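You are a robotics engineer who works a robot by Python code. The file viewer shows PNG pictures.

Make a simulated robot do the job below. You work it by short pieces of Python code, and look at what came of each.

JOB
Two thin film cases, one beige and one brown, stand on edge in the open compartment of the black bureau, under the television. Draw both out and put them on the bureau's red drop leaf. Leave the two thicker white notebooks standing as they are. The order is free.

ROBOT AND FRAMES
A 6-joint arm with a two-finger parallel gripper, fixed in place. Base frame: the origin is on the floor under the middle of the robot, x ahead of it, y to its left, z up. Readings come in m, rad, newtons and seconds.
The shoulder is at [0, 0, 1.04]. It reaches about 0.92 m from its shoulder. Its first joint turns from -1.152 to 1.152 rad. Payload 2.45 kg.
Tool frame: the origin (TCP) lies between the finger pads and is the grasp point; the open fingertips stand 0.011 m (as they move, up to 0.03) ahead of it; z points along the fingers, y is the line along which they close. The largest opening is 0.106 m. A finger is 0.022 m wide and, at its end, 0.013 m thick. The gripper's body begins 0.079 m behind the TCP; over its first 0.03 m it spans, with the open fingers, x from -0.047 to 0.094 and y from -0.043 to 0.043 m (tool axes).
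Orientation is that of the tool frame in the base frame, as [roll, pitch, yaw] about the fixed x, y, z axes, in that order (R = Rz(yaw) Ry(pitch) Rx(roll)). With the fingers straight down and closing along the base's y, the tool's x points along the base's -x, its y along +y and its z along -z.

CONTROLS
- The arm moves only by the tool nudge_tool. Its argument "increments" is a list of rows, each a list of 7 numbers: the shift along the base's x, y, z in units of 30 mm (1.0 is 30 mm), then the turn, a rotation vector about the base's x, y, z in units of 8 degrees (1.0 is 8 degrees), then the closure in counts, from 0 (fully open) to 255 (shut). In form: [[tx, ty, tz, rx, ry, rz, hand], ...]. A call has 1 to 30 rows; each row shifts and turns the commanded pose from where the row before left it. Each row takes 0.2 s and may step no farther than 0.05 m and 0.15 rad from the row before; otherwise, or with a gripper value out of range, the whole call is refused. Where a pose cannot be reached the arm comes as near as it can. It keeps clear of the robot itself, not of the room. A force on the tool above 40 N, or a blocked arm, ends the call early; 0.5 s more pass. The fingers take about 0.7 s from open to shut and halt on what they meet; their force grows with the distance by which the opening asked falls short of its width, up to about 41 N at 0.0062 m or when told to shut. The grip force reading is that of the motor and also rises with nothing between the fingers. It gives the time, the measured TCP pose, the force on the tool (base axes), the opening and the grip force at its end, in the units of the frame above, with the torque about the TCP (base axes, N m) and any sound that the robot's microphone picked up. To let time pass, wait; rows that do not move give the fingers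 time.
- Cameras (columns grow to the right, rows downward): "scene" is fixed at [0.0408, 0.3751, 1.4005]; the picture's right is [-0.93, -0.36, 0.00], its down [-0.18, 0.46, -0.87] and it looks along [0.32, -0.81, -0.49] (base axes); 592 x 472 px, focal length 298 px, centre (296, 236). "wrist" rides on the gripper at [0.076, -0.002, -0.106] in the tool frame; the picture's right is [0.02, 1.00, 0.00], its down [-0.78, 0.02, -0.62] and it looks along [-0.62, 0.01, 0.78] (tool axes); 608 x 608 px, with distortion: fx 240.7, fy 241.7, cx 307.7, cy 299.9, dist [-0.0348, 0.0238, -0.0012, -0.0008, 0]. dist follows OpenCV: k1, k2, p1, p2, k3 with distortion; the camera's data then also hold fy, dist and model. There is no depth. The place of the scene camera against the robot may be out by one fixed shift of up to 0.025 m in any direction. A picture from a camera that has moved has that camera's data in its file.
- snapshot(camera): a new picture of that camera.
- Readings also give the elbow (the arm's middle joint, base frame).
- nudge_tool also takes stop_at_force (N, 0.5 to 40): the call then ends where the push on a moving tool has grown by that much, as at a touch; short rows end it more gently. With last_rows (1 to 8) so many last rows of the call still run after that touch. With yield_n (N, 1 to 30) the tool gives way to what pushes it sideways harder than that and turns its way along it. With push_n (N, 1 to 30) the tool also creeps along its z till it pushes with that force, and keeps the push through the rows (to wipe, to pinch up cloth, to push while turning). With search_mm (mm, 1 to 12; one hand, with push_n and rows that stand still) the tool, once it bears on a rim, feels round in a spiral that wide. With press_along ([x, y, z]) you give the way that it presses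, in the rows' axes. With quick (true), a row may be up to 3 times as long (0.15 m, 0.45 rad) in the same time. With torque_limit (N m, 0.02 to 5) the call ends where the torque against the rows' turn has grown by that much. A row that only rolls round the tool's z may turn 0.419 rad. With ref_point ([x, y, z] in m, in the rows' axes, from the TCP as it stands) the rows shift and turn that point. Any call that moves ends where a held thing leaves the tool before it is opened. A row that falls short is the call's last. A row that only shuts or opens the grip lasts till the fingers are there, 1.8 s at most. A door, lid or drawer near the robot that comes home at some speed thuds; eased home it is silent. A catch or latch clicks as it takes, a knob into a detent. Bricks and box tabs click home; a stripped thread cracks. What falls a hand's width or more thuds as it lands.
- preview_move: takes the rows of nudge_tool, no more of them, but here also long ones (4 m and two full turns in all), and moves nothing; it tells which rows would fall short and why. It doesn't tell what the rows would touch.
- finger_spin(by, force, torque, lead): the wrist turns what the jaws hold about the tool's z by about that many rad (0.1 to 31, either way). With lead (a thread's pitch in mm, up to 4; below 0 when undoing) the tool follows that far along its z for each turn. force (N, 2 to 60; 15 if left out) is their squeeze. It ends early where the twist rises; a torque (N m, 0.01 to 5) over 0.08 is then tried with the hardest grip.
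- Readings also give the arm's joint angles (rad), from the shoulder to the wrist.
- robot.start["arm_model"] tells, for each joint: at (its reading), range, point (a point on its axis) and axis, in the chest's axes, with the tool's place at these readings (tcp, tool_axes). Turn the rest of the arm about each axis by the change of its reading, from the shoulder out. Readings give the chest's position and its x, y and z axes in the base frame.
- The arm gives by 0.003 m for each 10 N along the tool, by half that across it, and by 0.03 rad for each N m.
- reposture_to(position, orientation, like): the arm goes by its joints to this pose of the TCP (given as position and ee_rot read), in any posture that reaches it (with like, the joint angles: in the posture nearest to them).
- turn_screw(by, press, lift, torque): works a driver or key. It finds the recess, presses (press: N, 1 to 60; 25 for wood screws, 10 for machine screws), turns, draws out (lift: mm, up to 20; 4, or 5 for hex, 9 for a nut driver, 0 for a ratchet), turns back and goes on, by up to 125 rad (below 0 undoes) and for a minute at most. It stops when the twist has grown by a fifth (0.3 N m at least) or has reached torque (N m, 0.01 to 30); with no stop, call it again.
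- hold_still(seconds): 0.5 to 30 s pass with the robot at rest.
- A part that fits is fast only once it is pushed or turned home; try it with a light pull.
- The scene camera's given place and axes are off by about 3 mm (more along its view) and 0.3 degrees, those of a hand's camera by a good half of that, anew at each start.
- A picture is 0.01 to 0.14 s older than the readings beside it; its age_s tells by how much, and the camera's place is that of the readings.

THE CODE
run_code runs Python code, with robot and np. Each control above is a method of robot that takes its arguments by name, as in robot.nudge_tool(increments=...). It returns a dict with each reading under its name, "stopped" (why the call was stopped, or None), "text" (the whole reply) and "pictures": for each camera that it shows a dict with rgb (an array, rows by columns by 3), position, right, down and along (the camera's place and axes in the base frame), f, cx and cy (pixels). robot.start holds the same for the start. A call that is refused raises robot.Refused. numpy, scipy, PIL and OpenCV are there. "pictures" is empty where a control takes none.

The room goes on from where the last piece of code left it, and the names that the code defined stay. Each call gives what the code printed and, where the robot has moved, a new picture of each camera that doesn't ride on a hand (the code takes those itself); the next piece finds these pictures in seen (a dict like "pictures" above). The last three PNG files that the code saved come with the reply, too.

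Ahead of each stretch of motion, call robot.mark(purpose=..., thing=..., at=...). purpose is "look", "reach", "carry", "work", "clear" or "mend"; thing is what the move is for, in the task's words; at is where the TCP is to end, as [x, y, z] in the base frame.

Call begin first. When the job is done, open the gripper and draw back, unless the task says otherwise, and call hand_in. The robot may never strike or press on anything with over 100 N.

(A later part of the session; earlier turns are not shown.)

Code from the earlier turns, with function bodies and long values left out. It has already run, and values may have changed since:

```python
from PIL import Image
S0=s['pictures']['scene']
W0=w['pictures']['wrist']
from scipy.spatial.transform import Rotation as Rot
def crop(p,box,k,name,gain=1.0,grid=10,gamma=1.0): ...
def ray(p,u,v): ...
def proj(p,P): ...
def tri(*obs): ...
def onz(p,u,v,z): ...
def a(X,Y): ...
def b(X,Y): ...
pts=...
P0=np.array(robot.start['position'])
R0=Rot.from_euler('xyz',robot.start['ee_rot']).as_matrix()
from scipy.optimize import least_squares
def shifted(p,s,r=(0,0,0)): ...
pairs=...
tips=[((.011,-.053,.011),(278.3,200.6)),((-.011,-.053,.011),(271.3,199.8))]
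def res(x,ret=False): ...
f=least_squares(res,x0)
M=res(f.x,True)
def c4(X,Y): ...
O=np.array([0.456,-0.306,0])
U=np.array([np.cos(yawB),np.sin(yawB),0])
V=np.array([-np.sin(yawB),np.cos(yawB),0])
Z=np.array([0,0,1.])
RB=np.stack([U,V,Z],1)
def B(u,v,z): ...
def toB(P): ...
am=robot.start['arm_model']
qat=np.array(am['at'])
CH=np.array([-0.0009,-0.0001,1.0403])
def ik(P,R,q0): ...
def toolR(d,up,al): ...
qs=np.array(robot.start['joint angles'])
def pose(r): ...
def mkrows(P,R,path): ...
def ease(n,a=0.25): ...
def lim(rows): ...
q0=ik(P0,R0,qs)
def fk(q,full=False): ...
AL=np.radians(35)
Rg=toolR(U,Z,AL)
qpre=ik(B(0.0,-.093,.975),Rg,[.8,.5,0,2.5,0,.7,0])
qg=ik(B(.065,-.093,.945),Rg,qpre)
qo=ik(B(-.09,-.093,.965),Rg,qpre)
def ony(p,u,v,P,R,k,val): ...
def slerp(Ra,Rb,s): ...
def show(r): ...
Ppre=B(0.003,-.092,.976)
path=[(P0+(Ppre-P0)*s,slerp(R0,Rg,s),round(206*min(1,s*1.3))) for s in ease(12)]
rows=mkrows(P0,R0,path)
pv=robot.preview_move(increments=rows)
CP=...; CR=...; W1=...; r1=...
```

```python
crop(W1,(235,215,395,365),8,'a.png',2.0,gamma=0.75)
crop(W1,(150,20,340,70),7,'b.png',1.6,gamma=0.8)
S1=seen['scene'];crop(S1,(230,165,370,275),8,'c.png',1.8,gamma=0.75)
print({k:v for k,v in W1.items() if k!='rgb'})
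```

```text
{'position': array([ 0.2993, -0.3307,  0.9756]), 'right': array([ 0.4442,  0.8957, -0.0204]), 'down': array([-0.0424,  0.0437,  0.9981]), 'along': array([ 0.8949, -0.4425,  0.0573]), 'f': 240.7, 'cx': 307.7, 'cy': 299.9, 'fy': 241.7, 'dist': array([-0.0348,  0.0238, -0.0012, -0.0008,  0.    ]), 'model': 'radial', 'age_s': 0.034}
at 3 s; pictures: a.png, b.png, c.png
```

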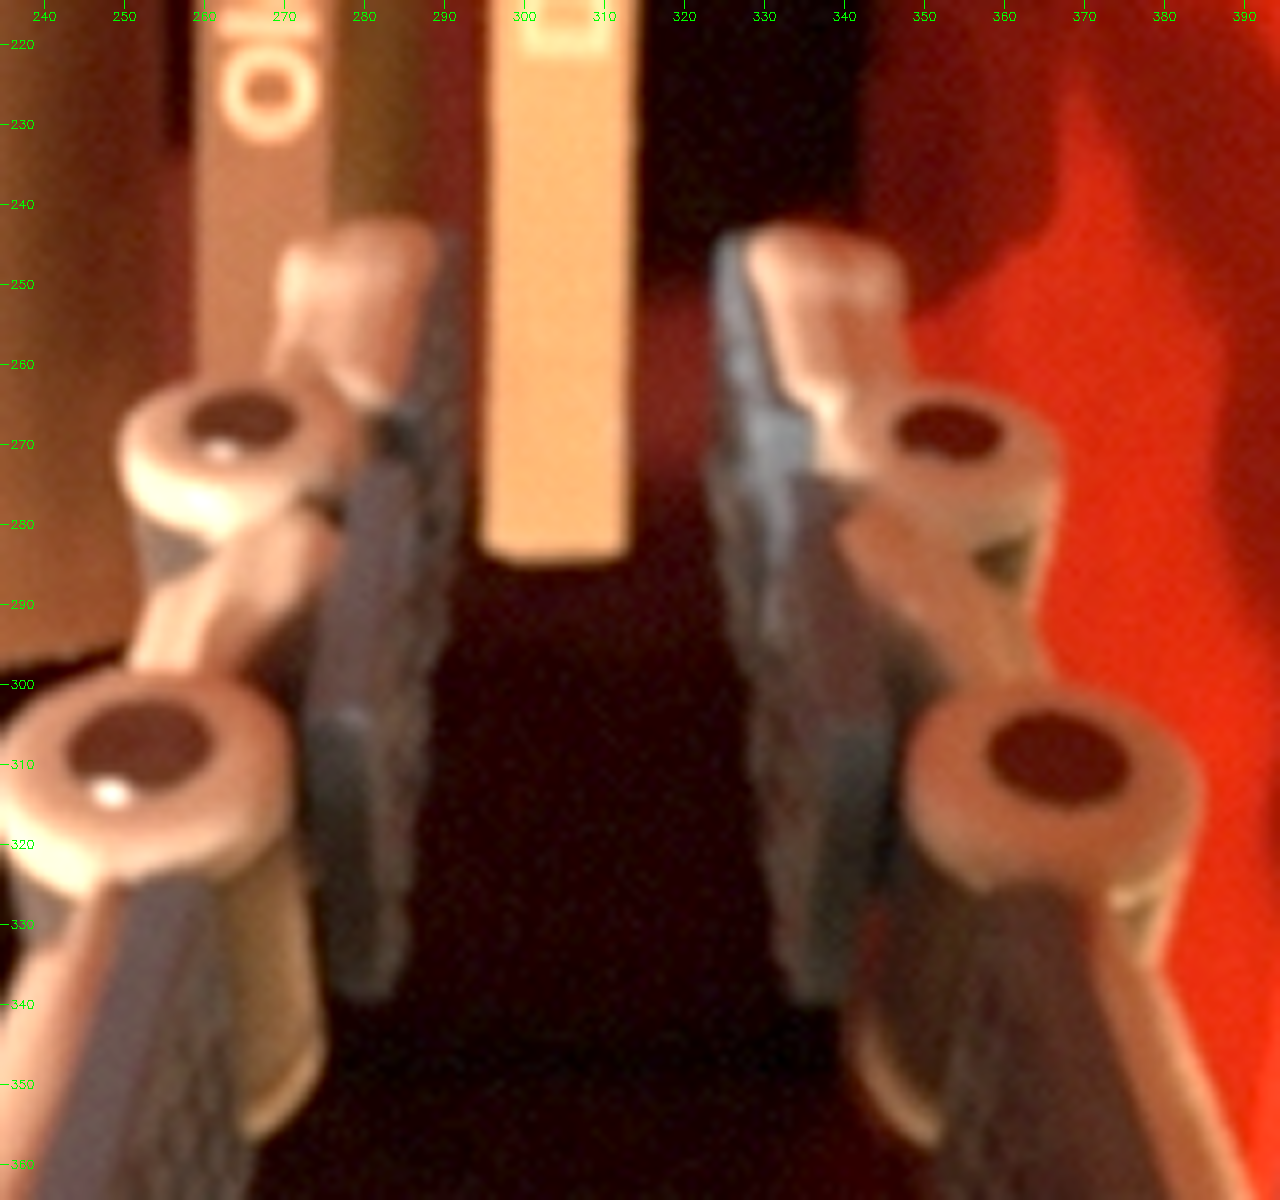

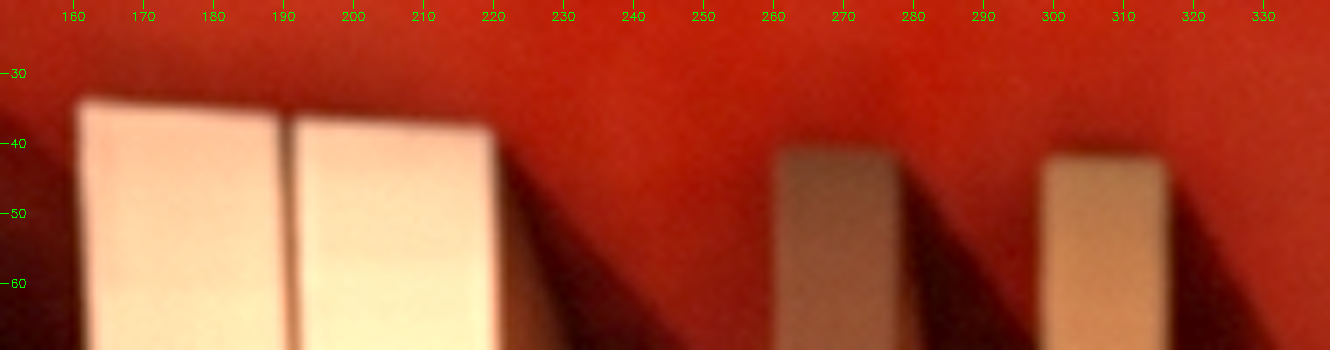

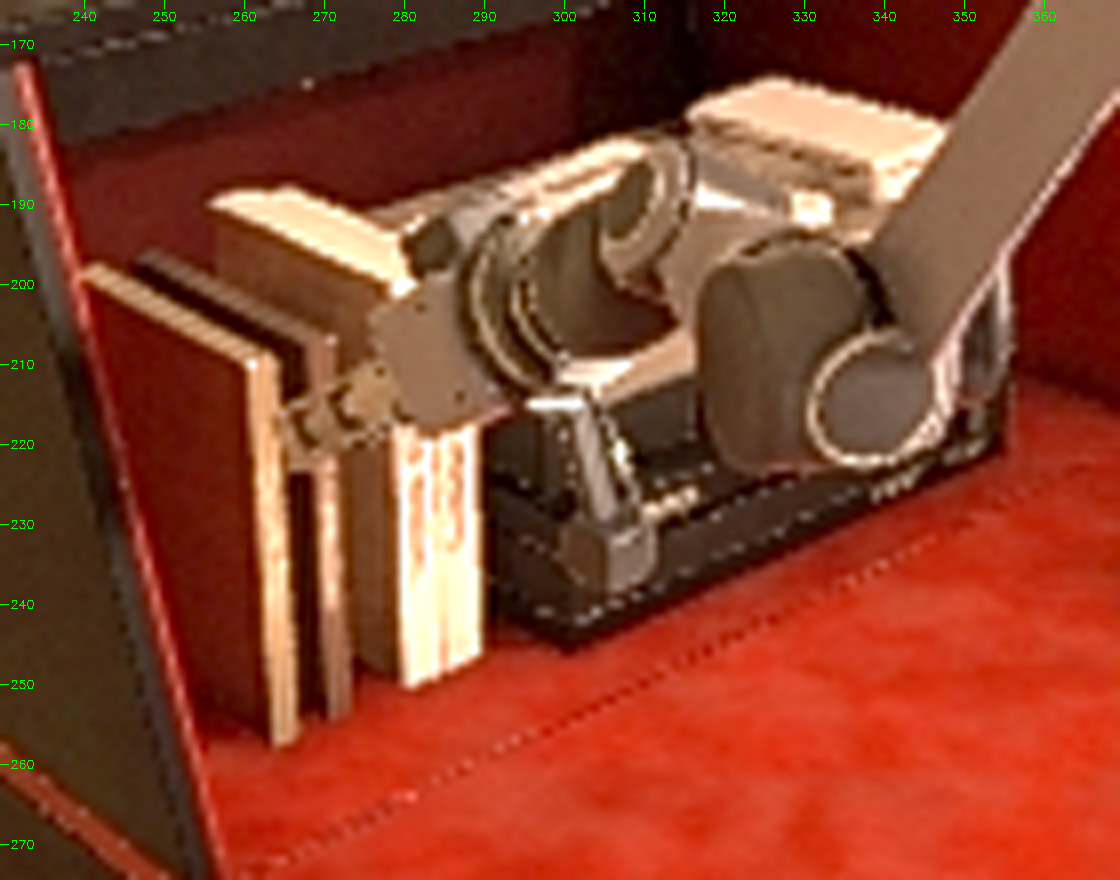

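```python
P1,R1=pose(r1)
def wcorr(p,R,x):
    return shifted(p,R@x[:3],R@x[3:6])
o1={'beige_bl':(316.5,42.2),'beige_br':(298.3,41.5),'beige_tl':(313.0,284.3),'beige_tr':(294.6,284.0),'brown_bl':(278,41),'brown_br':(260.3,40.3),
'class_bl':(220.2,37.7),'lab_br':(160.5,33.7),'class_tl':(221.5,300),'lab_tr':(167,292.5)}
pairs2=pairs+[('beige_bl','beige_tl')];singles2=['hinge','hinge_in']
kn=[(0,(163.9,287.7),(451.75,292.75)),(0,(119,342),(497.25,345.75)),(1,(264.9,267.25),(353.1,268.5)),(1,(252.1,307.6),(367.0,309.4))]
def res2(x,ret=False):
    Sx=shifted(S0,x[:3],x[3:6]);z0,hb,hc=x[6:9];Wa=wcorr(W0,R0,x[9:15]);Wb=wcorr(W1,R1,x[9:15]);r=[];out={};i=15
    for k1,k2 in pairs2:
        xy=x[i:i+2];i+=2
        out[k1]=np.r_[xy,z0];out[k2]=np.r_[xy,z0+(hb if k1[0] in 'lc' else hc)]
    for k in singles2:
        out[k]=np.r_[x[i:i+2],z0];i+=2
    for k,P in out.items():
        if k in pts:r+=list(proj(Sx,P)[0]-pts[k][0][1:]);r+=list(proj(Wa,P)[0]-pts[k][1][1:])
        if k in o1:r+=list(proj(Wb,P)[0]-o1[k])
    kx=x[i];i+=1;ks=[]
    for j,l,rr in kn:
        y,z=x[i:i+2];i+=2;Wx,Px,Rx=((Wa,P0,R0),(Wb,P1,R1))[j];ks.append((kx,y,z))
        r+=list(2*(proj(Wx,Px+Rx@[kx,-y,z])[0]-l))+list(2*(proj(Wx,Px+Rx@[kx,y,z])[0]-rr))
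    r.append((ks[0][1]-ks[2][1]-.043)/.0005)
    for t,uv in tips: r+=list((proj(Sx,P0+R0@np.array(t))[0]-uv)*0.5)
    r+=list(x[:3]/0.03)+list(x[3:6]/0.004*0.5)+list(x[9:12]/.0017*.5)+list(x[12:15]/.003*.5)
    return (out,ks) if ret else np.array(r)
x0=np.r_[f.x[:9],np.zeros(6),np.concatenate([M[k][:2] for k in [p[0] for p in pairs2]+singles2]),.013,.066,-.02,.066,-.045,.023,0,.023,-.03]
f2=least_squares(res2,x0,x_scale=0.01);print(f2.x[:15],np.abs(f2.fun).max(),np.sqrt(np.mean(f2.fun**2)))
M2,ks=res2(f2.x,True);print(np.array(ks))
for k,v in M2.items():print(k,toB(v))
WC=f2.x[9:15].copy();W1c=wcorr(W1,R1,WC);S=shifted(S0,f2.x[:3],f2.x[3:6]);z0=f2.x[6]
print('R1 in B',RB.T@R1)
for n,uv in dict(padtipL=(292.2,243.5),padtipR=(323.3,243.5),outL=(269.3,248),outR=(347.7,249),outL2=(268,260),outR2=(348.5,260),padbaseL=(288.5,267),padbaseR=(328,267)).items():print(n,ony(W1c,*uv,P1,R1,0,.011))
for n,uv in dict(knL=(249.3,271),knR=(367.3,273),knfront=(353,262.3)).items():print(n,ony(W1c,*uv,P1,R1,0,.0125))
for n,uv in dict(brL=(259.2,240),brR=(275.7,238),beL=(295.4,240),beR=(313.8,240)).items():print(n,ony(W1c,*uv,O,RB,0,toB(M2['beige_bl'])[0]))
print('brown back edge',ony(W1c,287.3,230,O,RB,0,toB(M2['beige_bl'])[0]+.135))
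for uv in[(240.3,198.7),(246.5,196.8)]:print(toB(onz(S,*uv,z0+f2.x[8])))
```

```text
[ 0.0081 -0.0079 -0.0241  0.0001 -0.0029  0.0004  0.7892  0.199   0.1869
 -0.0027  0.0005  0.0011  0.0087 -0.0042  0.0125] 3.879133300119179 1.0542133531324962
[[ 0.0066  0.0671 -0.0178]
 [ 0.0066  0.0683 -0.0504]
 [ 0.0066  0.0237  0.0055]
 [ 0.0066  0.0246 -0.0277]]
lab_br [ 0.0698 -0.2084  0.7892]
lab_tr [ 0.0698 -0.2084  0.9882]
class_bl [ 0.0714 -0.1645  0.7892]
class_tl [ 0.0714 -0.1645  0.9882]
brown_bl [ 0.0717 -0.1196  0.7892]
brown_tl [ 0.0717 -0.1196  0.9761]
brown_br [ 0.0715 -0.1327  0.7892]
brown_tr [ 0.0715 -0.1327  0.9761]
beige_br [ 0.0717 -0.1035  0.7892]
beige_tr [ 0.0717 -0.1035  0.9761]
beige_bl [ 0.0722 -0.0894  0.7892]
beige_tl [ 0.0722 -0.0894  0.9761]
hinge [ 0.0047 -0.0025  0.7892]
hinge_in [ 0.0053 -0.0151  0.7892]
R1 in B [[-0.5752  0.004   0.818 ]
 [ 0.0006  1.     -0.0045]
 [-0.818  -0.0021 -0.5752]]
padtipL [ 0.011  -0.0109  0.0254]
padtipR [0.011  0.0074 0.026 ]
outL [ 0.011  -0.0236  0.0193]
outR [0.011  0.021  0.0194]
outL2 [ 0.011  -0.0224  0.0056]
outR2 [0.011  0.0199 0.0067]
padbaseL [ 0.011  -0.0112 -0.0012]
padbaseR [ 0.011   0.0087 -0.0007]
knL [ 0.0125 -0.0294 -0.0078]
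knR [ 0.0125  0.0269 -0.0082]
knfront [0.0125 0.0214 0.0017]
brL [ 0.0722 -0.1336  0.9413]
brR [ 0.0722 -0.1201  0.9395]
beL [ 0.0722 -0.104   0.9409]
beR [ 0.0722 -0.0891  0.9407]
brown back edge [ 0.2072 -0.1232  0.9029]
[ 0.1994 -0.0935  0.9761]
[ 0.1998 -0.1198  0.9761]
at 3 s; pictures: none, as the robot has not moved
```

```python
def res3(x,ret=False):
    Sx=shifted(S0,x[:3],x[3:6]);z0,hb,hc=x[6:9];Wa=wcorr(W0,R0,x[9:15]);Wb=wcorr(W1,R1,x[9:15]);r=[];out={};i=15;lab=[]
    for k1,k2 in pairs2:
        xy=x[i:i+2];i+=2
        out[k1]=np.r_[xy,z0];out[k2]=np.r_[xy,z0+(hb if k1[0]=='l' else x[-1] if k1[0]=='c' else hc if k1[1]=='e' else x[-2])]
    for k in singles2:
        out[k]=np.r_[x[i:i+2],z0];i+=2
    for k,P in out.items():
        if k in pts:
            r+=list(proj(Sx,P)[0]-pts[k][0][1:]);r+=list(proj(Wa,P)[0]-pts[k][1][1:]);lab+=[k+'S',k+'W0']
        if k in o1:r+=list(proj(Wb,P)[0]-o1[k]);lab+=[k+'W1']
    kx=x[i];i+=1;ks=[]
    for j,l,rr in kn:
        y,z=x[i:i+2];i+=2;Wx,Px,Rx=((Wa,P0,R0),(Wb,P1,R1))[j];ks.append((kx,y,z))
        r+=list(2*(proj(Wx,Px+Rx@[kx,-y,z])[0]-l))+list(2*(proj(Wx,Px+Rx@[kx,y,z])[0]-rr));lab+=['knl','knr']
    r.append((kx-.0135)/.002)
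    for t,uv in tips: r+=list((proj(Sx,P0+R0@np.array(t))[0]-uv)*0.5)
    r+=list(x[:3]/0.03)+list(x[3:6]/0.004*0.5)+list(x[9:12]/.0017*.5)+list(x[12:15]/.003*.5)
    return (out,ks,lab) if ret else np.array(r)
f3=least_squares(res3,np.r_[f2.x,.19,.2],x_scale=0.01);print(f3.x[:15],f3.x[-2:],np.abs(f3.fun).max(),np.sqrt(np.mean(f3.fun**2)))
M3,ks,lab=res3(f3.x,True);print(np.array(ks))
for i,l in enumerate(lab):print(l,f3.fun[2*i:2*i+2].round(1),end='; ')
print()
for k,v in M3.items():print(k,toB(v))
WC=f3.x[9:15].copy();W1c=wcorr(W1,R1,WC);S=shifted(S0,f3.x[:3],f3.x[3:6]);z0=f3.x[6]
for n,uv in dict(padtipL=(292.2,243.5),padtipR=(323.3,243.5),outL=(269.3,248),outR=(347.7,249),outL2=(268,260),outR2=(348.5,260),padbaseL=(288.5,267),padbaseR=(328,267)).items():print(n,ony(W1c,*uv,P1,R1,0,.011))
for n,uv in dict(knL=(249.3,271),knR=(367.3,273),knfront=(353,262.3)).items():print(n,ony(W1c,*uv,P1,R1,0,.0125))
for n,uv in dict(brL=(259.2,240),brR=(275.7,238),beL=(295.4,240),beR=(313.8,240)).items():print(n,ony(W1c,*uv,O,RB,0,toB(M3['beige_bl'])[0]))
print('brown back edge',ony(W1c,287.3,230,O,RB,0,toB(M3['beige_bl'])[0]+.135))
```

```text
[ 0.005  -0.0016 -0.0208  0.0006 -0.0026  0.0005  0.7864  0.1987  0.1892
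 -0.0009 -0.      0.0001  0.006  -0.0052  0.0098] [0.1883 0.2039] 3.6626436997225937 0.9492485818477587
[[ 0.0084  0.0671 -0.019 ]
 [ 0.0084  0.0682 -0.0515]
 [ 0.0084  0.0236  0.0042]
 [ 0.0084  0.0246 -0.0289]]
lab_brS [-0.3  0.2]; lab_brW0 [0.2 0.6]; lab_brW1 [-0.9  0.4]; lab_trS [0.1 0.2]; lab_trW0 [ 0.4 -0.8]; lab_trW1 [0.4 0.7]; class_blS [0.4 0. ]; class_blW0 [ 0.8 -0.3]; class_blW1 [-0.5  0.5]; class_tlS [-0.  -0.1]; class_tlW0 [ 0.1 -0.4]; class_tlW1 [0.3 0.2]; brown_blS [0.1 0.2]; brown_blW0 [ 0.7 -0. ]; brown_blW1 [-0.8 -0.1]; brown_tlS [-0.   0.1]; brown_tlW0 [0.4 0.7]; brown_brS [-0.  -0.1]; brown_brW0 [-0.5  0.1]; brown_brW1 [ 0.  -0.1]; brown_trS [-0.2 -0.1]; brown_trW0 [ 0.3 -0. ]; beige_brS [ 0.  -0.2]; beige_brW0 [-0.5  0.2]; beige_brW1 [-0.2 -0.5]; beige_trS [-0.1 -0.5]; beige_trW0 [-0.5  0.6]; beige_trW1 [ 0.6 -0.3]; beige_blS [0.  0.2]; beige_blW0 [0.8 0.6]; beige_blW1 [-0.1 -0.1]; beige_tlW1 [-0.4 -0.3]; hingeS [-0.2  0. ]; hingeW0 [-0.  -0.1]; hinge_inS [-0.2 -0.5]; hinge_inW0 [ 0.1 -0.2]; knl [-1.2  1.2]; knr [-1.2 -1.2]; knl [-3.6 -1. ]; knr [-3.7  0.9]; knl [ 3.3 -0. ]; knr [ 3.3 -0. ]; knl [2.7 0.2]; knr [ 2.8 -0.3]; 
lab_br [ 0.0713 -0.2103  0.7864]
lab_tr [ 0.0713 -0.2103  0.9852]
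class_bl [ 0.0719 -0.1648  0.7864]
class_tl [ 0.0719 -0.1648  0.9903]
brown_bl [ 0.0725 -0.1201  0.7864]
brown_tl [ 0.0725 -0.1201  0.9748]
brown_br [ 0.0723 -0.1333  0.7864]
brown_tr [ 0.0723 -0.1333  0.9748]
beige_br [ 0.0723 -0.1036  0.7864]
beige_tr [ 0.0723 -0.1036  0.9757]
beige_bl [ 0.0728 -0.0892  0.7864]
beige_tl [ 0.0728 -0.0892  0.9757]
hinge [ 0.005  -0.0019  0.7864]
hinge_in [ 0.0056 -0.0147  0.7864]
padtipL [ 0.011  -0.0111  0.0277]
padtipR [0.011  0.0077 0.0283]
outL [ 0.011  -0.0241  0.0214]
outR [0.011  0.0217 0.0216]
outL2 [ 0.011  -0.023   0.0073]
outR2 [0.011  0.0205 0.0086]
padbaseL [ 0.011  -0.0115  0.0004]
padbaseR [0.011  0.0089 0.001 ]
knL [ 0.0125 -0.0302 -0.0063]
knR [ 0.0125  0.0276 -0.0066]
knfront [0.0125 0.022  0.0036]
brL [ 0.0728 -0.1338  0.9403]
brR [ 0.0728 -0.1202  0.9384]
beL [ 0.0728 -0.104   0.9398]
beR [ 0.0728 -0.0888  0.9396]
brown back edge [ 0.2078 -0.1227  0.9019]
at 3 s; pictures: none, as the robot has not moved
```

```python
def camR(p):return np.stack([p['right'],p['down'],p['along']],1)
print(R0.T@(W0['position']-P0),R1.T@(W1['position']-P1));print(R0.T@camR(W0));print(R1.T@camR(W1))
sn=robot.snapshot(camera='wrist');print({k:v for k,v in sn.items() if k not in('pictures',)})
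W1b=sn['pictures']['wrist'];print(W1b['position'],camR(W1b).T)
print(np.abs(W1b['rgb'].astype(float)-W1['rgb']).mean())
crop(W1b,(235,215,395,365),8,'a.png',2.0,gamma=0.75)
```

```text
[ 0.0753 -0.0001 -0.1087] [ 0.0764 -0.0018 -0.1069]
[[ 0.0213 -0.7839 -0.6205]
 [ 0.9998  0.017   0.0128]
 [ 0.0005 -0.6207  0.7841]]
[[ 0.0226 -0.7834 -0.621 ]
 [ 0.9997  0.0175  0.0142]
 [-0.0002 -0.6213  0.7836]]
{'stopped': None, 'text': 'taken', 'taken': ''}
[ 0.2993 -0.3307  0.9756] [[ 0.4442  0.8957 -0.0204]
 [-0.0424  0.0437  0.9981]
 [ 0.8949 -0.4425  0.0573]]
3.203601108033241
at 3 s; pictures: a.png
```

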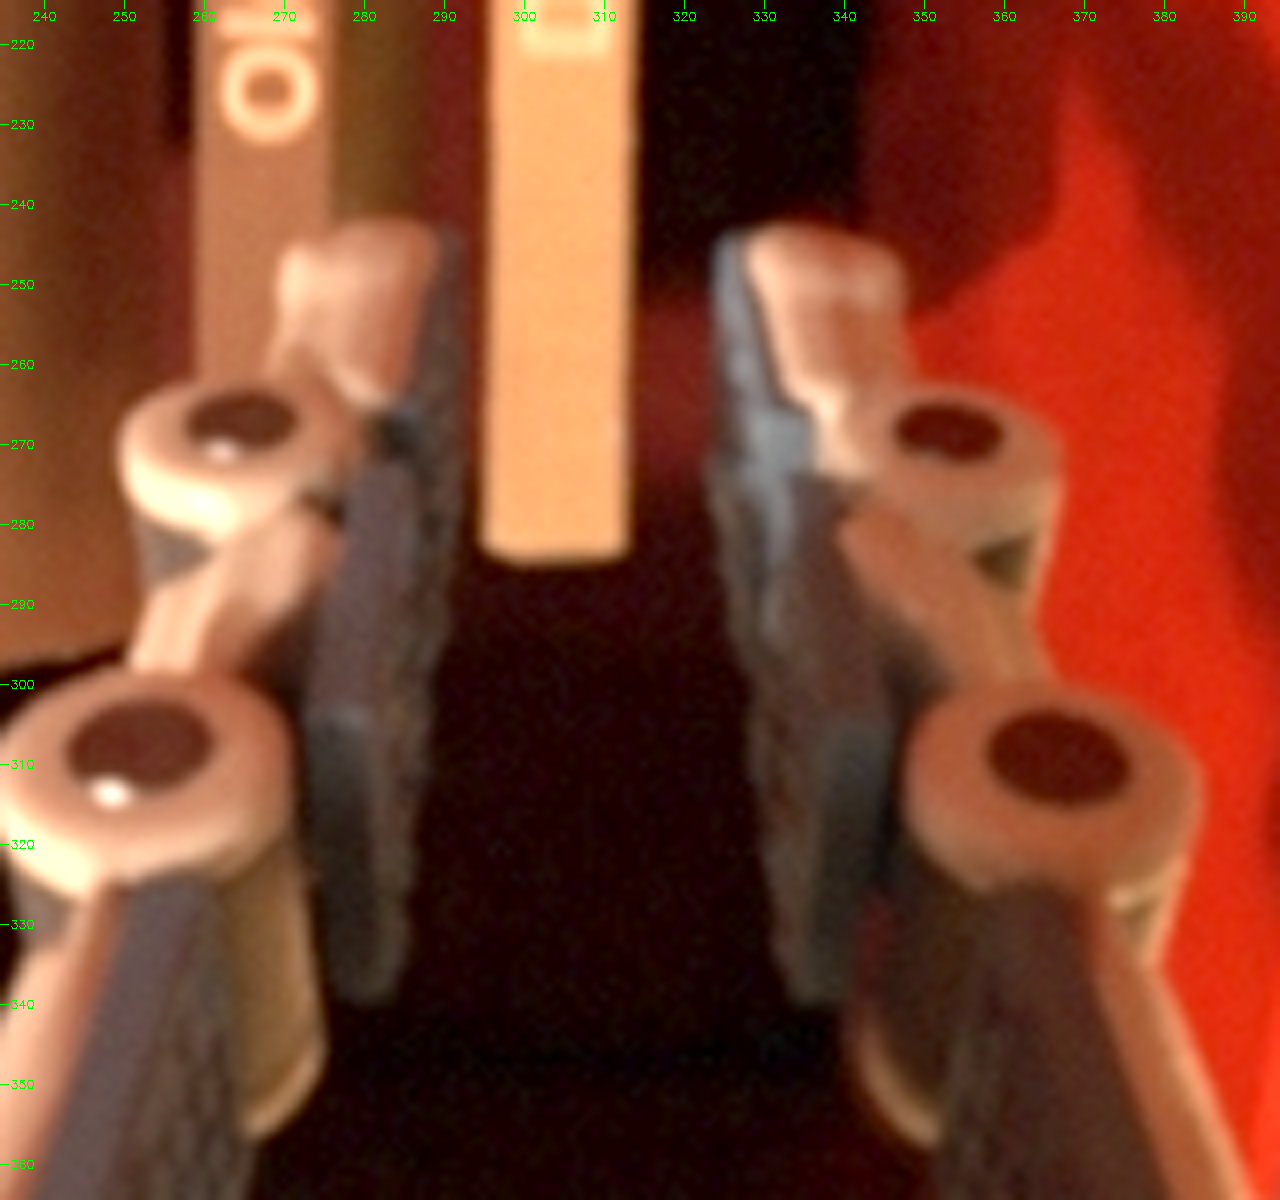

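```python
CT=(R0.T@camR(W0)+R1.T@camR(W1))/2;uu,_,vv=np.linalg.svd(CT);CT=uu@vv
CPOS=np.array([.076,-.002,-.106])
def toolfrom(p):
    R=camR(p)@CT.T;return p['position']-R@CPOS,R
P0,R0=toolfrom(W0);P1,R1=toolfrom(W1);print(P0,toB(P1),toB(fk(np.array(r1['joint angles']))[0]))
f3=least_squares(res3,f3.x,x_scale=0.01);print(f3.x[:15],f3.x[-2:],np.abs(f3.fun).max(),np.sqrt(np.mean(f3.fun**2)))
M3,ks,lab=res3(f3.x,True);print(np.array(ks))
for k,v in M3.items():print(k,toB(v))
WC=f3.x[9:15].copy();W1c=wcorr(W1,R1,WC);S=shifted(S0,f3.x[:3],f3.x[3:6]);z0=f3.x[6]
for n,uv in dict(padtipL=(292.2,243.5),padtipR=(323.3,243.5),outL=(269.3,248),outR=(347.7,249),outL2=(268,260),outR2=(348.5,260),padbaseL=(288.5,267),padbaseR=(328,267)).items():print(n,ony(W1c,*uv,P1,R1,0,.011))
for n,uv in dict(knL=(249.3,271),knR=(367.3,273),knfront=(353,262.3)).items():print(n,ony(W1c,*uv,P1,R1,0,.011))
for n,uv in dict(brL=(259.2,240),brR=(275.7,238),beL=(295.4,240),beR=(313.8,240)).items():
    X=ony(W1c,*uv,O,RB,0,toB(M3['beige_bl'])[0]);print(n,X,R1.T@(B(*X)-P1))
print('brown back edge',ony(W1c,287.3,230,O,RB,0,toB(M3['beige_bl'])[0]+.135))
```

```text
[ 0.3591 -0.2244  1.0926] [ 0.0019 -0.0914  0.9768] [ 0.0017 -0.092   0.9768]
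[ 0.0006  0.0087 -0.0144  0.0027 -0.0002  0.0008  0.7831  0.201   0.1915
  0.0013 -0.0003 -0.0027 -0.0025 -0.0012  0.0017] [0.1909 0.2063] 0.9632294525233078 0.34549371941218393
[[ 0.0135  0.0653 -0.0213]
 [ 0.0135  0.0663 -0.0531]
 [ 0.0135  0.0226 -0.002 ]
 [ 0.0135  0.0235 -0.0339]]
lab_br [ 0.0706 -0.2093  0.7831]
lab_tr [ 0.0706 -0.2093  0.9841]
class_bl [ 0.0707 -0.1635  0.7831]
class_tl [ 0.0707 -0.1635  0.9894]
brown_bl [ 0.0709 -0.1185  0.7831]
brown_tl [ 0.0709 -0.1185  0.974 ]
brown_br [ 0.0708 -0.1318  0.7831]
brown_tr [ 0.0708 -0.1318  0.974 ]
beige_br [ 0.0705 -0.1018  0.7831]
beige_tr [ 0.0705 -0.1018  0.9747]
beige_bl [ 0.0708 -0.0872  0.7831]
beige_tl [ 0.0708 -0.0872  0.9747]
hinge [0.0023 0.0008 0.7831]
hinge_in [ 0.003  -0.0121  0.7831]
padtipL [ 0.011  -0.0104  0.0312]
padtipR [0.011  0.0092 0.0321]
outL [ 0.011  -0.0239  0.0245]
outR [0.011  0.0237 0.0251]
outL2 [ 0.011  -0.0228  0.0099]
outR2 [0.011  0.0223 0.0115]
padbaseL [ 0.011  -0.011   0.0027]
padbaseR [0.011  0.0102 0.0034]
knL [ 0.011  -0.031  -0.0019]
knR [ 0.011   0.0304 -0.0019]
knfront [0.011  0.0245 0.009 ]
brL [ 0.0708 -0.1321  0.939 ] [-0.0087 -0.0404  0.0783]
brR [ 0.0708 -0.1184  0.9371] [-0.0071 -0.0267  0.0793]
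beL [ 0.0708 -0.1021  0.9385] [-0.0082 -0.0104  0.0785]
beR [ 0.0708 -0.0868  0.9382] [-0.008   0.0049  0.0786]
brown back edge [ 0.2058 -0.1193  0.9   ]
at 3 s; pictures: none, as the robot has not moved
```

```python
def go(path,**kw):
    global CP,CR
    rows=mkrows(CP,CR,path);r=robot.nudge_tool(increments=rows,**kw)
    CP,CR=path[-1][0],path[-1][1];show(r);return r
def wpic():
    p=robot.snapshot(camera='wrist')['pictures']['wrist'];P,R=toolfrom(p);print('tool',toB(P),(RB.T@R)[1]);return wcorr(p,R,WC),P,R
G1=B(.0585,-.0941,.9435)
mid=B(.0365,-.0941,.9565)
robot.mark(purpose='reach',thing='beige film case',at=[float(x) for x in G1])
r=go([(CP+(mid-CP)*s,Rg,206) for s in ease(4,.4)])
W2,P2,R2=wpic()
crop(W2,(235,215,395,365),8,'a.png',2.0,gamma=0.75)
g=W2['rgb'].astype(float).sum(2)
print(g[228:234,245:325].mean(0).round())
```

```text
{'stopped': None, 'time': 3.9, 'position': [0.4465, -0.4058, 0.9567], 'ee_rot': [-3.136, 0.956, 2.672], 'contact_force': [0.0, 0.1, 1.3], 'wrist_torque': [0.01, 0.02, -0.01], 'grip_width': 0.02, 'grasp_force': 0.1, 'joint angles': [0.852, 0.499, 0.0, 2.478, 0.48, 0.709, -0.606], 'elbow': [0.0973, -0.1123, 1.3142], "joints allow a turn about the tool's z of": [3.491, -2.269], 'chest position': [-0.0009, -0.0001, 1.0403], 'chest axes': [[1.0, 0.0, 0.0], [0.0, 1.0, 0.0], [0.0, 0.0, 1.0]]}
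B [ 0.0367 -0.0933  0.9567]
tool [ 0.0352 -0.0937  0.9559] [-0.0014  1.     -0.0021]
[ 39.  41.  41.  44.  43.  36.  25.  28.  80. 134. 155. 171. 195. 208.
 211. 226. 248. 268. 277. 278. 279. 279. 278. 274. 257. 218. 171. 141.
 112.  87.  87.  91.  89.  83.  78.  73.  68.  64.  60.  55.  51.  47.
  46.  49.  54.  54.  53.  55.  54.  54.  50.  61. 141. 221. 243. 241.
 256. 292. 306. 290. 271. 262. 260. 259. 260. 265. 278. 301. 312. 292.
 257. 229. 187. 113.  34.   8.   6.   6.   6.   5.]
at 4 s; pictures: scene, a.png
```

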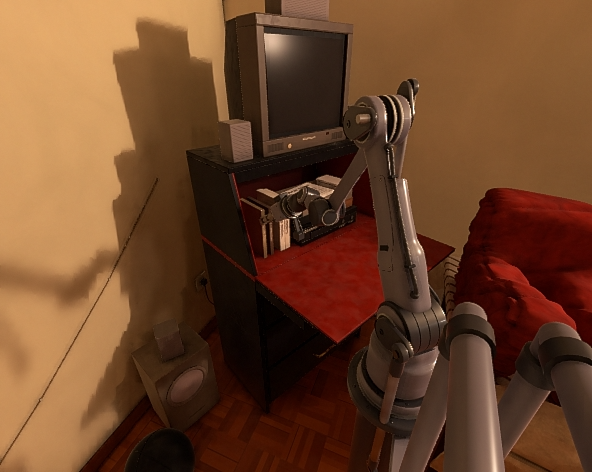

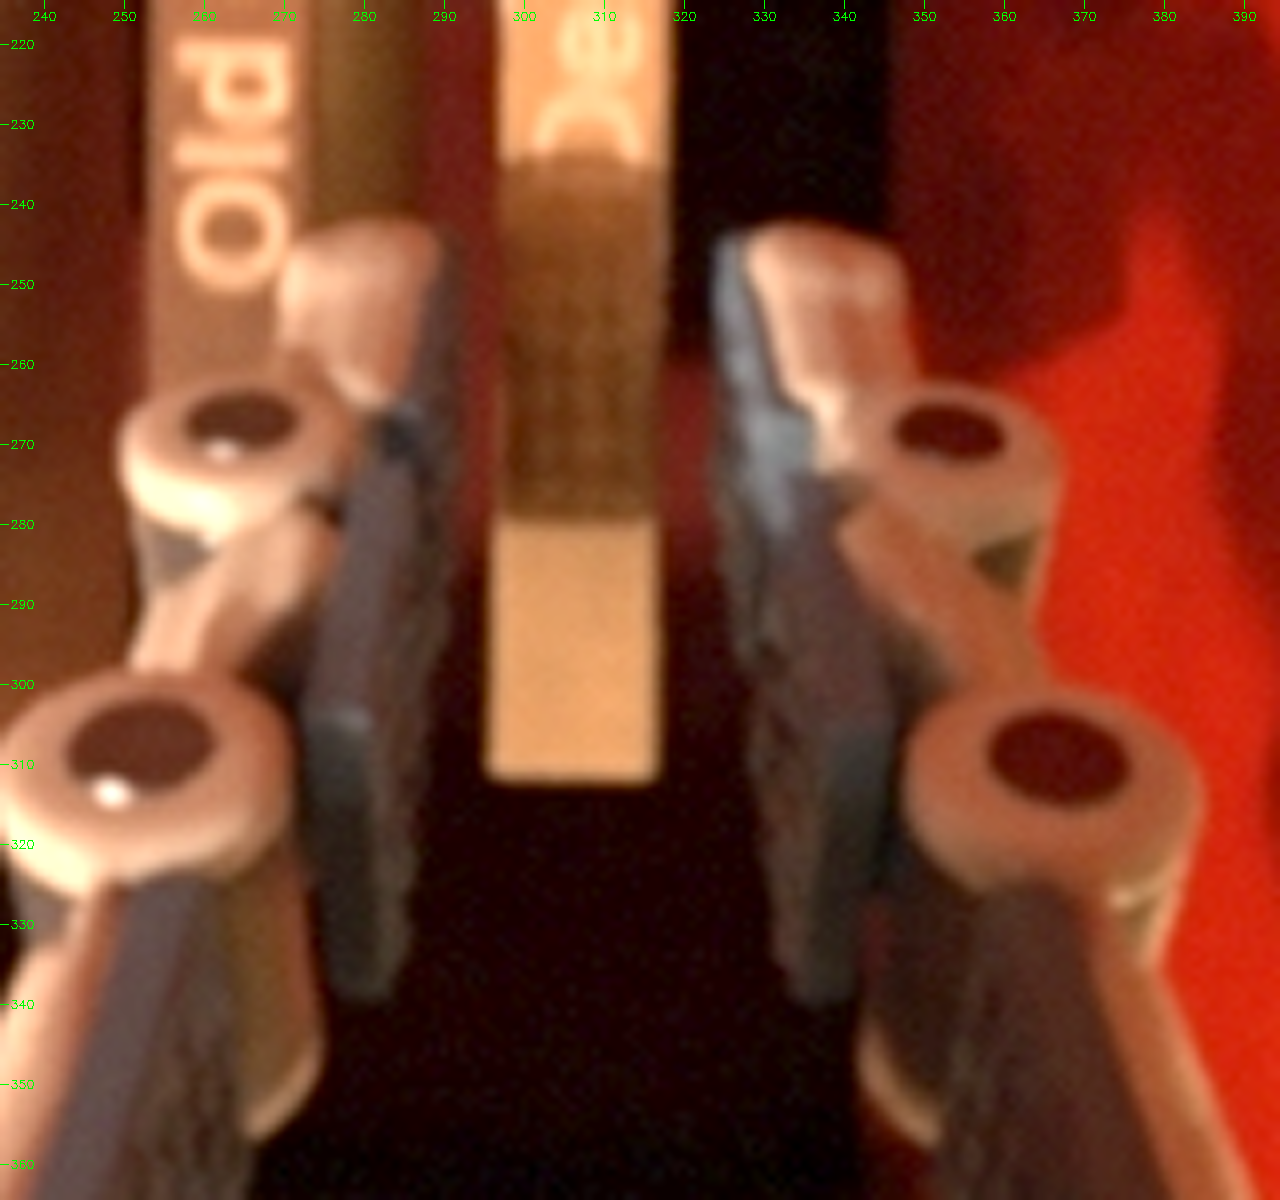

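```python
for n,uv in dict(brL=(252.9,231),brR=(272.7,231),beL=(296.9,231),beR=(317.8,231),beL2=(295.6,290),beR2=(316.8,290),top=(306,312.2)).items():
    X=ony(W2,*uv,O,RB,0,.0707);print(n,X,R2.T@(B(*X)-P2))
print(toB(tri((W2,306,312.2),(W1c,303.8,284.2),(S,262.8,209.3))[0]))
```

```text
brL [ 0.0707 -0.1323  0.9181] [ 0.0105 -0.0385  0.0509]
brR [ 0.0707 -0.1186  0.9179] [ 0.0107 -0.0248  0.051 ]
beL [ 0.0707 -0.1019  0.9175] [ 0.0109 -0.0081  0.0512]
beR [ 0.0707 -0.0874  0.9172] [0.0111 0.0064 0.0513]
beL2 [ 0.0707 -0.1022  0.9582] [-0.0223 -0.0085  0.0278]
beR2 [ 0.0707 -0.0873  0.958 ] [-0.0221  0.0064  0.0279]
top [ 0.0707 -0.0946  0.9737] [-0.035  -0.001   0.0189]
[ 0.0701 -0.0949  0.9745]
at 4 s; pictures: none, as the robot has not moved
```

```python
G1=B(.0585,-.0940,.9435)
r=go([(CP+(G1-CP)*s,Rg,206) for s in ease(5,.3)]+[(G1,Rg,234)],stop_at_force=6)
W3,P3,R3=wpic()
crop(W3,(205,130,425,365),5,'a.png',2.0,gamma=0.75)
```

```text
{'stopped': None, 'time': 6.2, 'position': [0.4665, -0.4145, 0.9445], 'ee_rot': [-3.138, 0.956, 2.671], 'contact_force': [0.3, -0.4, -0.3], 'wrist_torque': [-0.01, 0.01, -0.01], 'grip_width': 0.0141, 'grasp_force': 26.3, 'joint angles': [0.831, 0.576, 0.0, 2.475, 0.461, 0.7, -0.578], 'elbow': [0.1115, -0.1259, 1.3015], "joints allow a turn about the tool's z of": [3.491, -2.443], 'chest position': [-0.0009, -0.0001, 1.0403], 'chest axes': [[1.0, 0.0, 0.0], [0.0, 1.0, 0.0], [0.0, 0.0, 1.0]]}
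B [ 0.0585 -0.092   0.9445]
tool [ 0.0572 -0.0937  0.9449] [-0.0006  1.     -0.003 ]
at 6 s; pictures: scene, a.png
```

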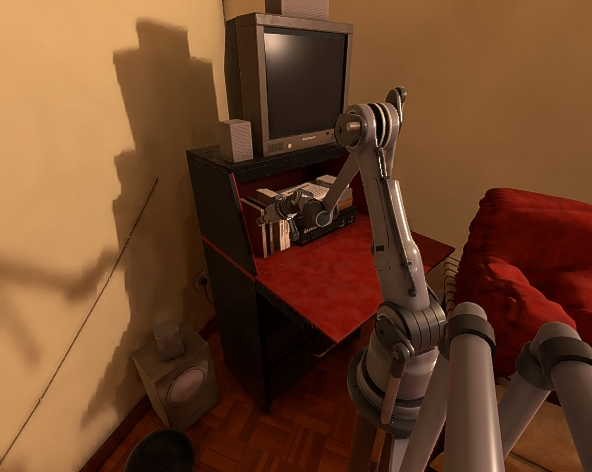

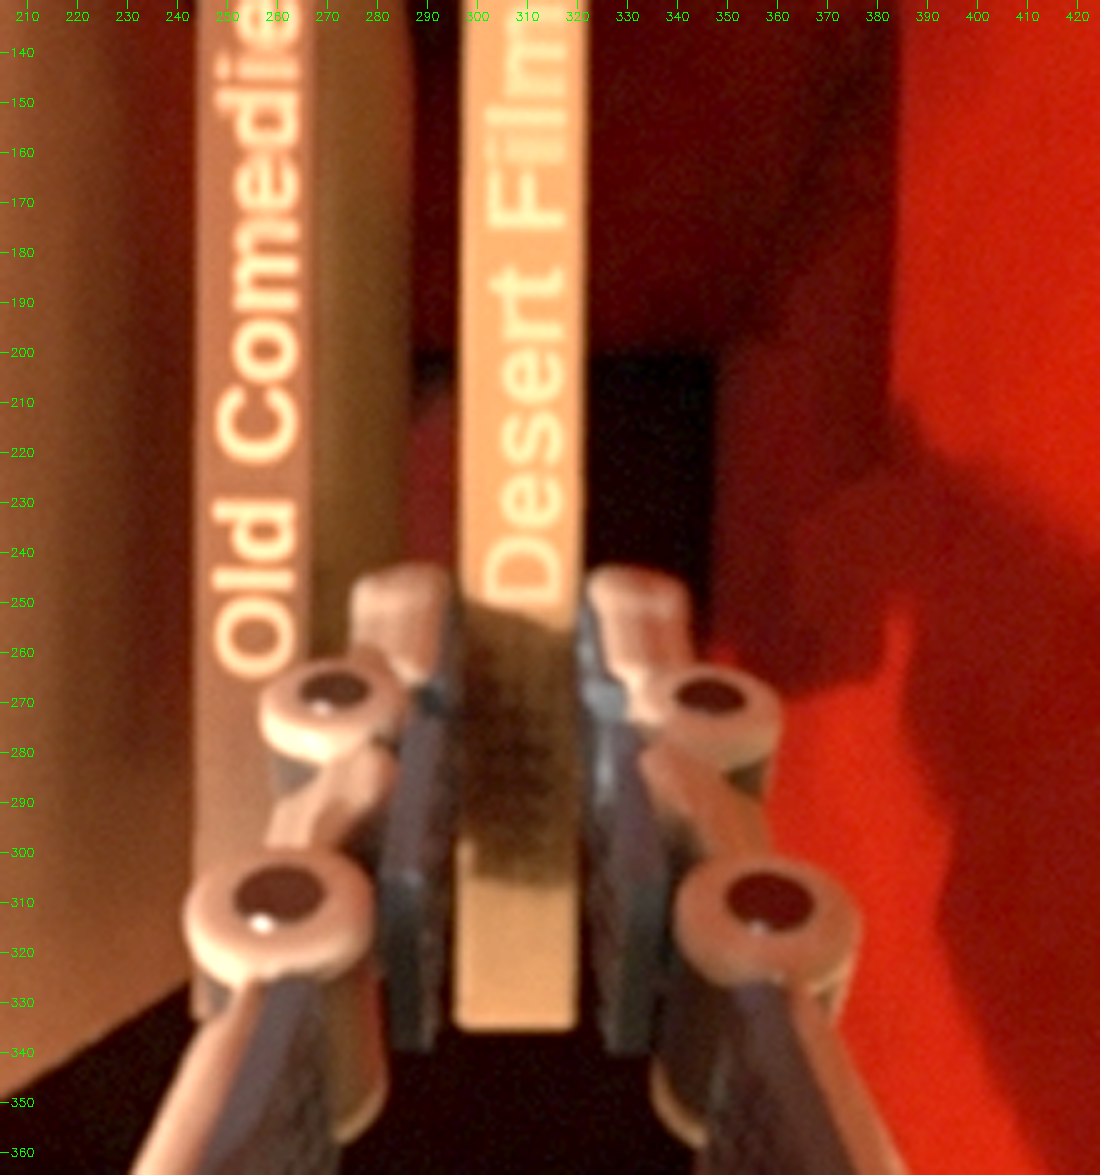

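```python
S3=seen['scene']
for uv in[(240.3,198.7),(246.5,196.8),(261,210),(263.5,208.7)]:print(toB(onz(S,*uv,0.9745)))
ZL=0.784;DIM=np.array([.135,.014,.1905])
def corners(Pc,Rc):
    return np.array([Pc+Rc@(DIM/2*[i,j,k]) for i in(-1,1) for j in(-1,1) for k in(-1,1)])
def inhand(Pt,Rt,uspine,v):
    Pc=B(uspine+DIM[0]/2,v,ZL+DIM[2]/2);return Rt.T@(Pc-Pt),Rt.T@RB
def casepose(P,R,H):return P+R@H[0],R@H[1]
def laypose(H,uc,vc,hd,thd,gap=0):
    h=np.cos(np.radians(hd))*U+np.sin(np.radians(hd))*V;th=np.radians(thd)
    d=h*np.cos(th)-Z*np.sin(th);up=np.cross(Z,h);n=np.cross(up,d);Rc=np.stack([d,n,up],1)
    piv=B(uc,vc,ZL+gap)+h*DIM[0]/2;Pc=piv-d*DIM[0]/2-n*DIM[1]/2
    R=Rc@H[1].T;return Pc-R@H[0],R,h,piv
def sm(t):t=np.clip(t,0,1);return t*t*(3-2*t)
def trap(t,a=.3):
    t=np.clip(t,0,1);k=1/(1-a)
    return k*t*t/(2*a) if t<a else k*(t-a/2) if t<=1-a else 1-k*(1-t)**2/(2*a)
def carry(Pa,Ra,Pl,Rl,n=27,npull=9,i0=6.5,uout=-.10,lift=.022,arc=.03):
    a=toB(Pa);l=toB(Pl);path=[]
    for i in range(1,n+1):
        s1=trap(i/npull,.4);s2=trap((i-i0)/(n-i0),.25);sz=trap((i-i0-4)/(n-i0-4),.35)
        u=a[0]+(uout-a[0])*s1+(l[0]-uout)*s2;v=a[1]+(l[1]-a[1])*s2
        zl=a[2]+.005*sm(i/1.5)+(lift-.005)*sm(i/npull)
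        z=zl+(l[2]-a[2]-lift)*sz+arc*np.sin(np.pi*s2)
        path.append((B(u,v,z),slerp(Ra,Rl,s2),234))
    return path
def check(path,H,q):
    for p,R,h in path:
        c=toB(corners(*casepose(p,R,H)));q=ik(p,R,q);cam=toB(p+R@np.array([.105,0,-.11]))
        print(toB(p).round(3),'umax %.3f zmin %.3f v %.3f..%.3f'%(c[:,0].max(),c[:,2].min()-ZL,c[:,1].min(),c[:,1].max()),'cam',cam.round(2),q[[0,1,3,4,5,6]].round(2))
H1=inhand(B(.0573,-.094,.9445),Rg,.0705,-.094)
PL1,RL1,h1,piv1=laypose(H1,-.165,-.345,-60,35,.008);print(toB(PL1))
print(toB(corners(*casepose(*laypose(H1,-.165,-.345,-60,0)[:2],H1))))
path=carry(CP,CR,PL1,RL1);check(path,H1,np.array(r['joint angles']))
rows=mkrows(CP,CR,path);print(lim(rows),robot.preview_move(increments=rows)['text'])
```

```text
[ 0.2003 -0.0908  0.9745]
[ 0.2007 -0.1176  0.9745]
[ 0.0706 -0.0885  0.9745]
[ 0.0735 -0.1009  0.9745]
[-0.1334 -0.2692  0.8827]
[[-0.2812 -0.3342  0.798 ]
 [-0.1163 -0.2389  0.798 ]
 [-0.2812 -0.3342  0.784 ]
 [-0.1163 -0.2389  0.784 ]
 [-0.2137 -0.4511  0.798 ]
 [-0.0488 -0.3558  0.798 ]
 [-0.2137 -0.4511  0.784 ]
 [-0.0488 -0.3558  0.784 ]]
[ 0.054 -0.094  0.948] umax 0.203 zmin 0.003 v -0.101..-0.087 cam [-0.1  -0.09  0.92] [ 0.84  0.56  2.48  0.47  0.7  -0.59]
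[ 0.042 -0.094  0.951] umax 0.190 zmin 0.006 v -0.101..-0.087 cam [-0.11 -0.09  0.93] [ 0.85  0.53  2.49  0.49  0.71 -0.61]
[ 0.022 -0.094  0.953] umax 0.170 zmin 0.008 v -0.101..-0.087 cam [-0.13 -0.09  0.93] [ 0.87  0.49  2.52  0.5   0.71 -0.63]
[-0.006 -0.094  0.956] umax 0.142 zmin 0.011 v -0.101..-0.087 cam [-0.16 -0.09  0.93] [ 0.89  0.43  2.55  0.53  0.73 -0.67]
[-0.035 -0.094  0.958] umax 0.113 zmin 0.014 v -0.101..-0.087 cam [-0.19 -0.09  0.94] [ 0.93  0.36  2.58  0.56  0.75 -0.71]
[-0.063 -0.094  0.961] umax 0.085 zmin 0.017 v -0.101..-0.087 cam [-0.21 -0.09  0.94] [ 0.96  0.3   2.61  0.6   0.77 -0.75]
[-0.084 -0.094  0.964] umax 0.065 zmin 0.019 v -0.102..-0.087 cam [-0.23 -0.09  0.94] [ 0.99  0.25  2.62  0.62  0.78 -0.79]
[-0.096 -0.097  0.966] umax 0.052 zmin 0.019 v -0.107..-0.089 cam [-0.25 -0.1   0.95] [ 1.01  0.2   2.6   0.6   0.79 -0.8 ]
[-0.101 -0.101  0.969] umax 0.048 zmin 0.018 v -0.117..-0.093 cam [-0.25 -0.1   0.95] [ 1.01  0.17  2.56  0.55  0.8  -0.78]
[-0.103 -0.108  0.973] umax 0.048 zmin 0.016 v -0.132..-0.099 cam [-0.25 -0.1   0.96] [ 1.    0.14  2.5   0.46  0.8  -0.73]
[-0.104 -0.117  0.977] umax 0.047 zmin 0.013 v -0.153..-0.106 cam [-0.26 -0.11  0.98] [ 0.98  0.1   2.44  0.35  0.81 -0.68]
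[-0.106 -0.127  0.981] umax 0.045 zmin 0.011 v -0.178..-0.116 cam [-0.26 -0.12  0.99] [ 0.96  0.08  2.37  0.21  0.83 -0.6 ]
[-0.109 -0.139  0.983] umax 0.042 zmin 0.008 v -0.205..-0.126 cam [-0.26 -0.13  1.  ] [ 0.93  0.08  2.33  0.06  0.86 -0.54]
[-0.111 -0.15   0.983] umax 0.038 zmin 0.006 v -0.231..-0.137 cam [-0.26 -0.13  1.01] [ 0.9   0.1   2.3  -0.07  0.9  -0.47]
[-0.113 -0.162  0.98 ] umax 0.033 zmin 0.003 v -0.257..-0.147 cam [-0.26 -0.14  1.02] [ 0.88  0.13  2.29 -0.2   0.94 -0.42]
[-0.115 -0.173  0.975] umax 0.027 zmin 0.000 v -0.282..-0.158 cam [-0.26 -0.14  1.02] [ 0.86  0.17  2.3  -0.31  1.   -0.38]
[-0.117 -0.184  0.968] umax 0.021 zmin -0.003 v -0.307..-0.169 cam [-0.25 -0.15  1.03] [ 0.84  0.22  2.33 -0.42  1.05 -0.35]
[-0.119 -0.196  0.959] umax 0.014 zmin -0.005 v -0.331..-0.181 cam [-0.25 -0.15  1.02] [ 0.82  0.29  2.36 -0.52  1.11 -0.34]
[-0.122 -0.207  0.949] umax 0.006 zmin -0.006 v -0.354..-0.193 cam [-0.25 -0.16  1.02] [ 0.8   0.36  2.4  -0.61  1.18 -0.33]
[-0.124 -0.219  0.938] umax -0.002 zmin -0.006 v -0.376..-0.204 cam [-0.24 -0.16  1.01] [ 0.79  0.44  2.45 -0.7   1.24 -0.33]
[-0.126 -0.23   0.926] umax -0.011 zmin -0.005 v -0.397..-0.217 cam [-0.24 -0.16  1.01] [ 0.78  0.53  2.5  -0.79  1.29 -0.34]
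[-0.128 -0.241  0.914] umax -0.020 zmin -0.003 v -0.417..-0.229 cam [-0.23 -0.17  1.  ] [ 0.77  0.62  2.55 -0.87  1.35 -0.36]
[-0.13  -0.251  0.903] umax -0.029 zmin 0.000 v -0.432..-0.240 cam [-0.22 -0.17  0.99] [ 0.77  0.7   2.59 -0.95  1.4  -0.39]
[-0.132 -0.259  0.894] umax -0.036 zmin 0.003 v -0.444..-0.249 cam [-0.22 -0.17  0.98] [ 0.77  0.77  2.62 -1.    1.43 -0.41]
[-0.133 -0.265  0.888] umax -0.041 zmin 0.006 v -0.452..-0.255 cam [-0.22 -0.17  0.97] [ 0.77  0.82  2.64 -1.05  1.45 -0.42]
[-0.133 -0.268  0.884] umax -0.044 zmin 0.007 v -0.457..-0.259 cam [-0.22 -0.17  0.97] [ 0.77  0.85  2.66 -1.07  1.46 -0.43]
[-0.133 -0.269  0.883] umax -0.045 zmin 0.008 v -0.458..-0.260 cam [-0.21 -0.17  0.97] [ 0.77  0.86  2.66 -1.08  1.47 -0.44]
(np.float64(0.029487167524482112), np.float64(0.10521363152089168)) every row is in reach
at 6 s; pictures: scene
```

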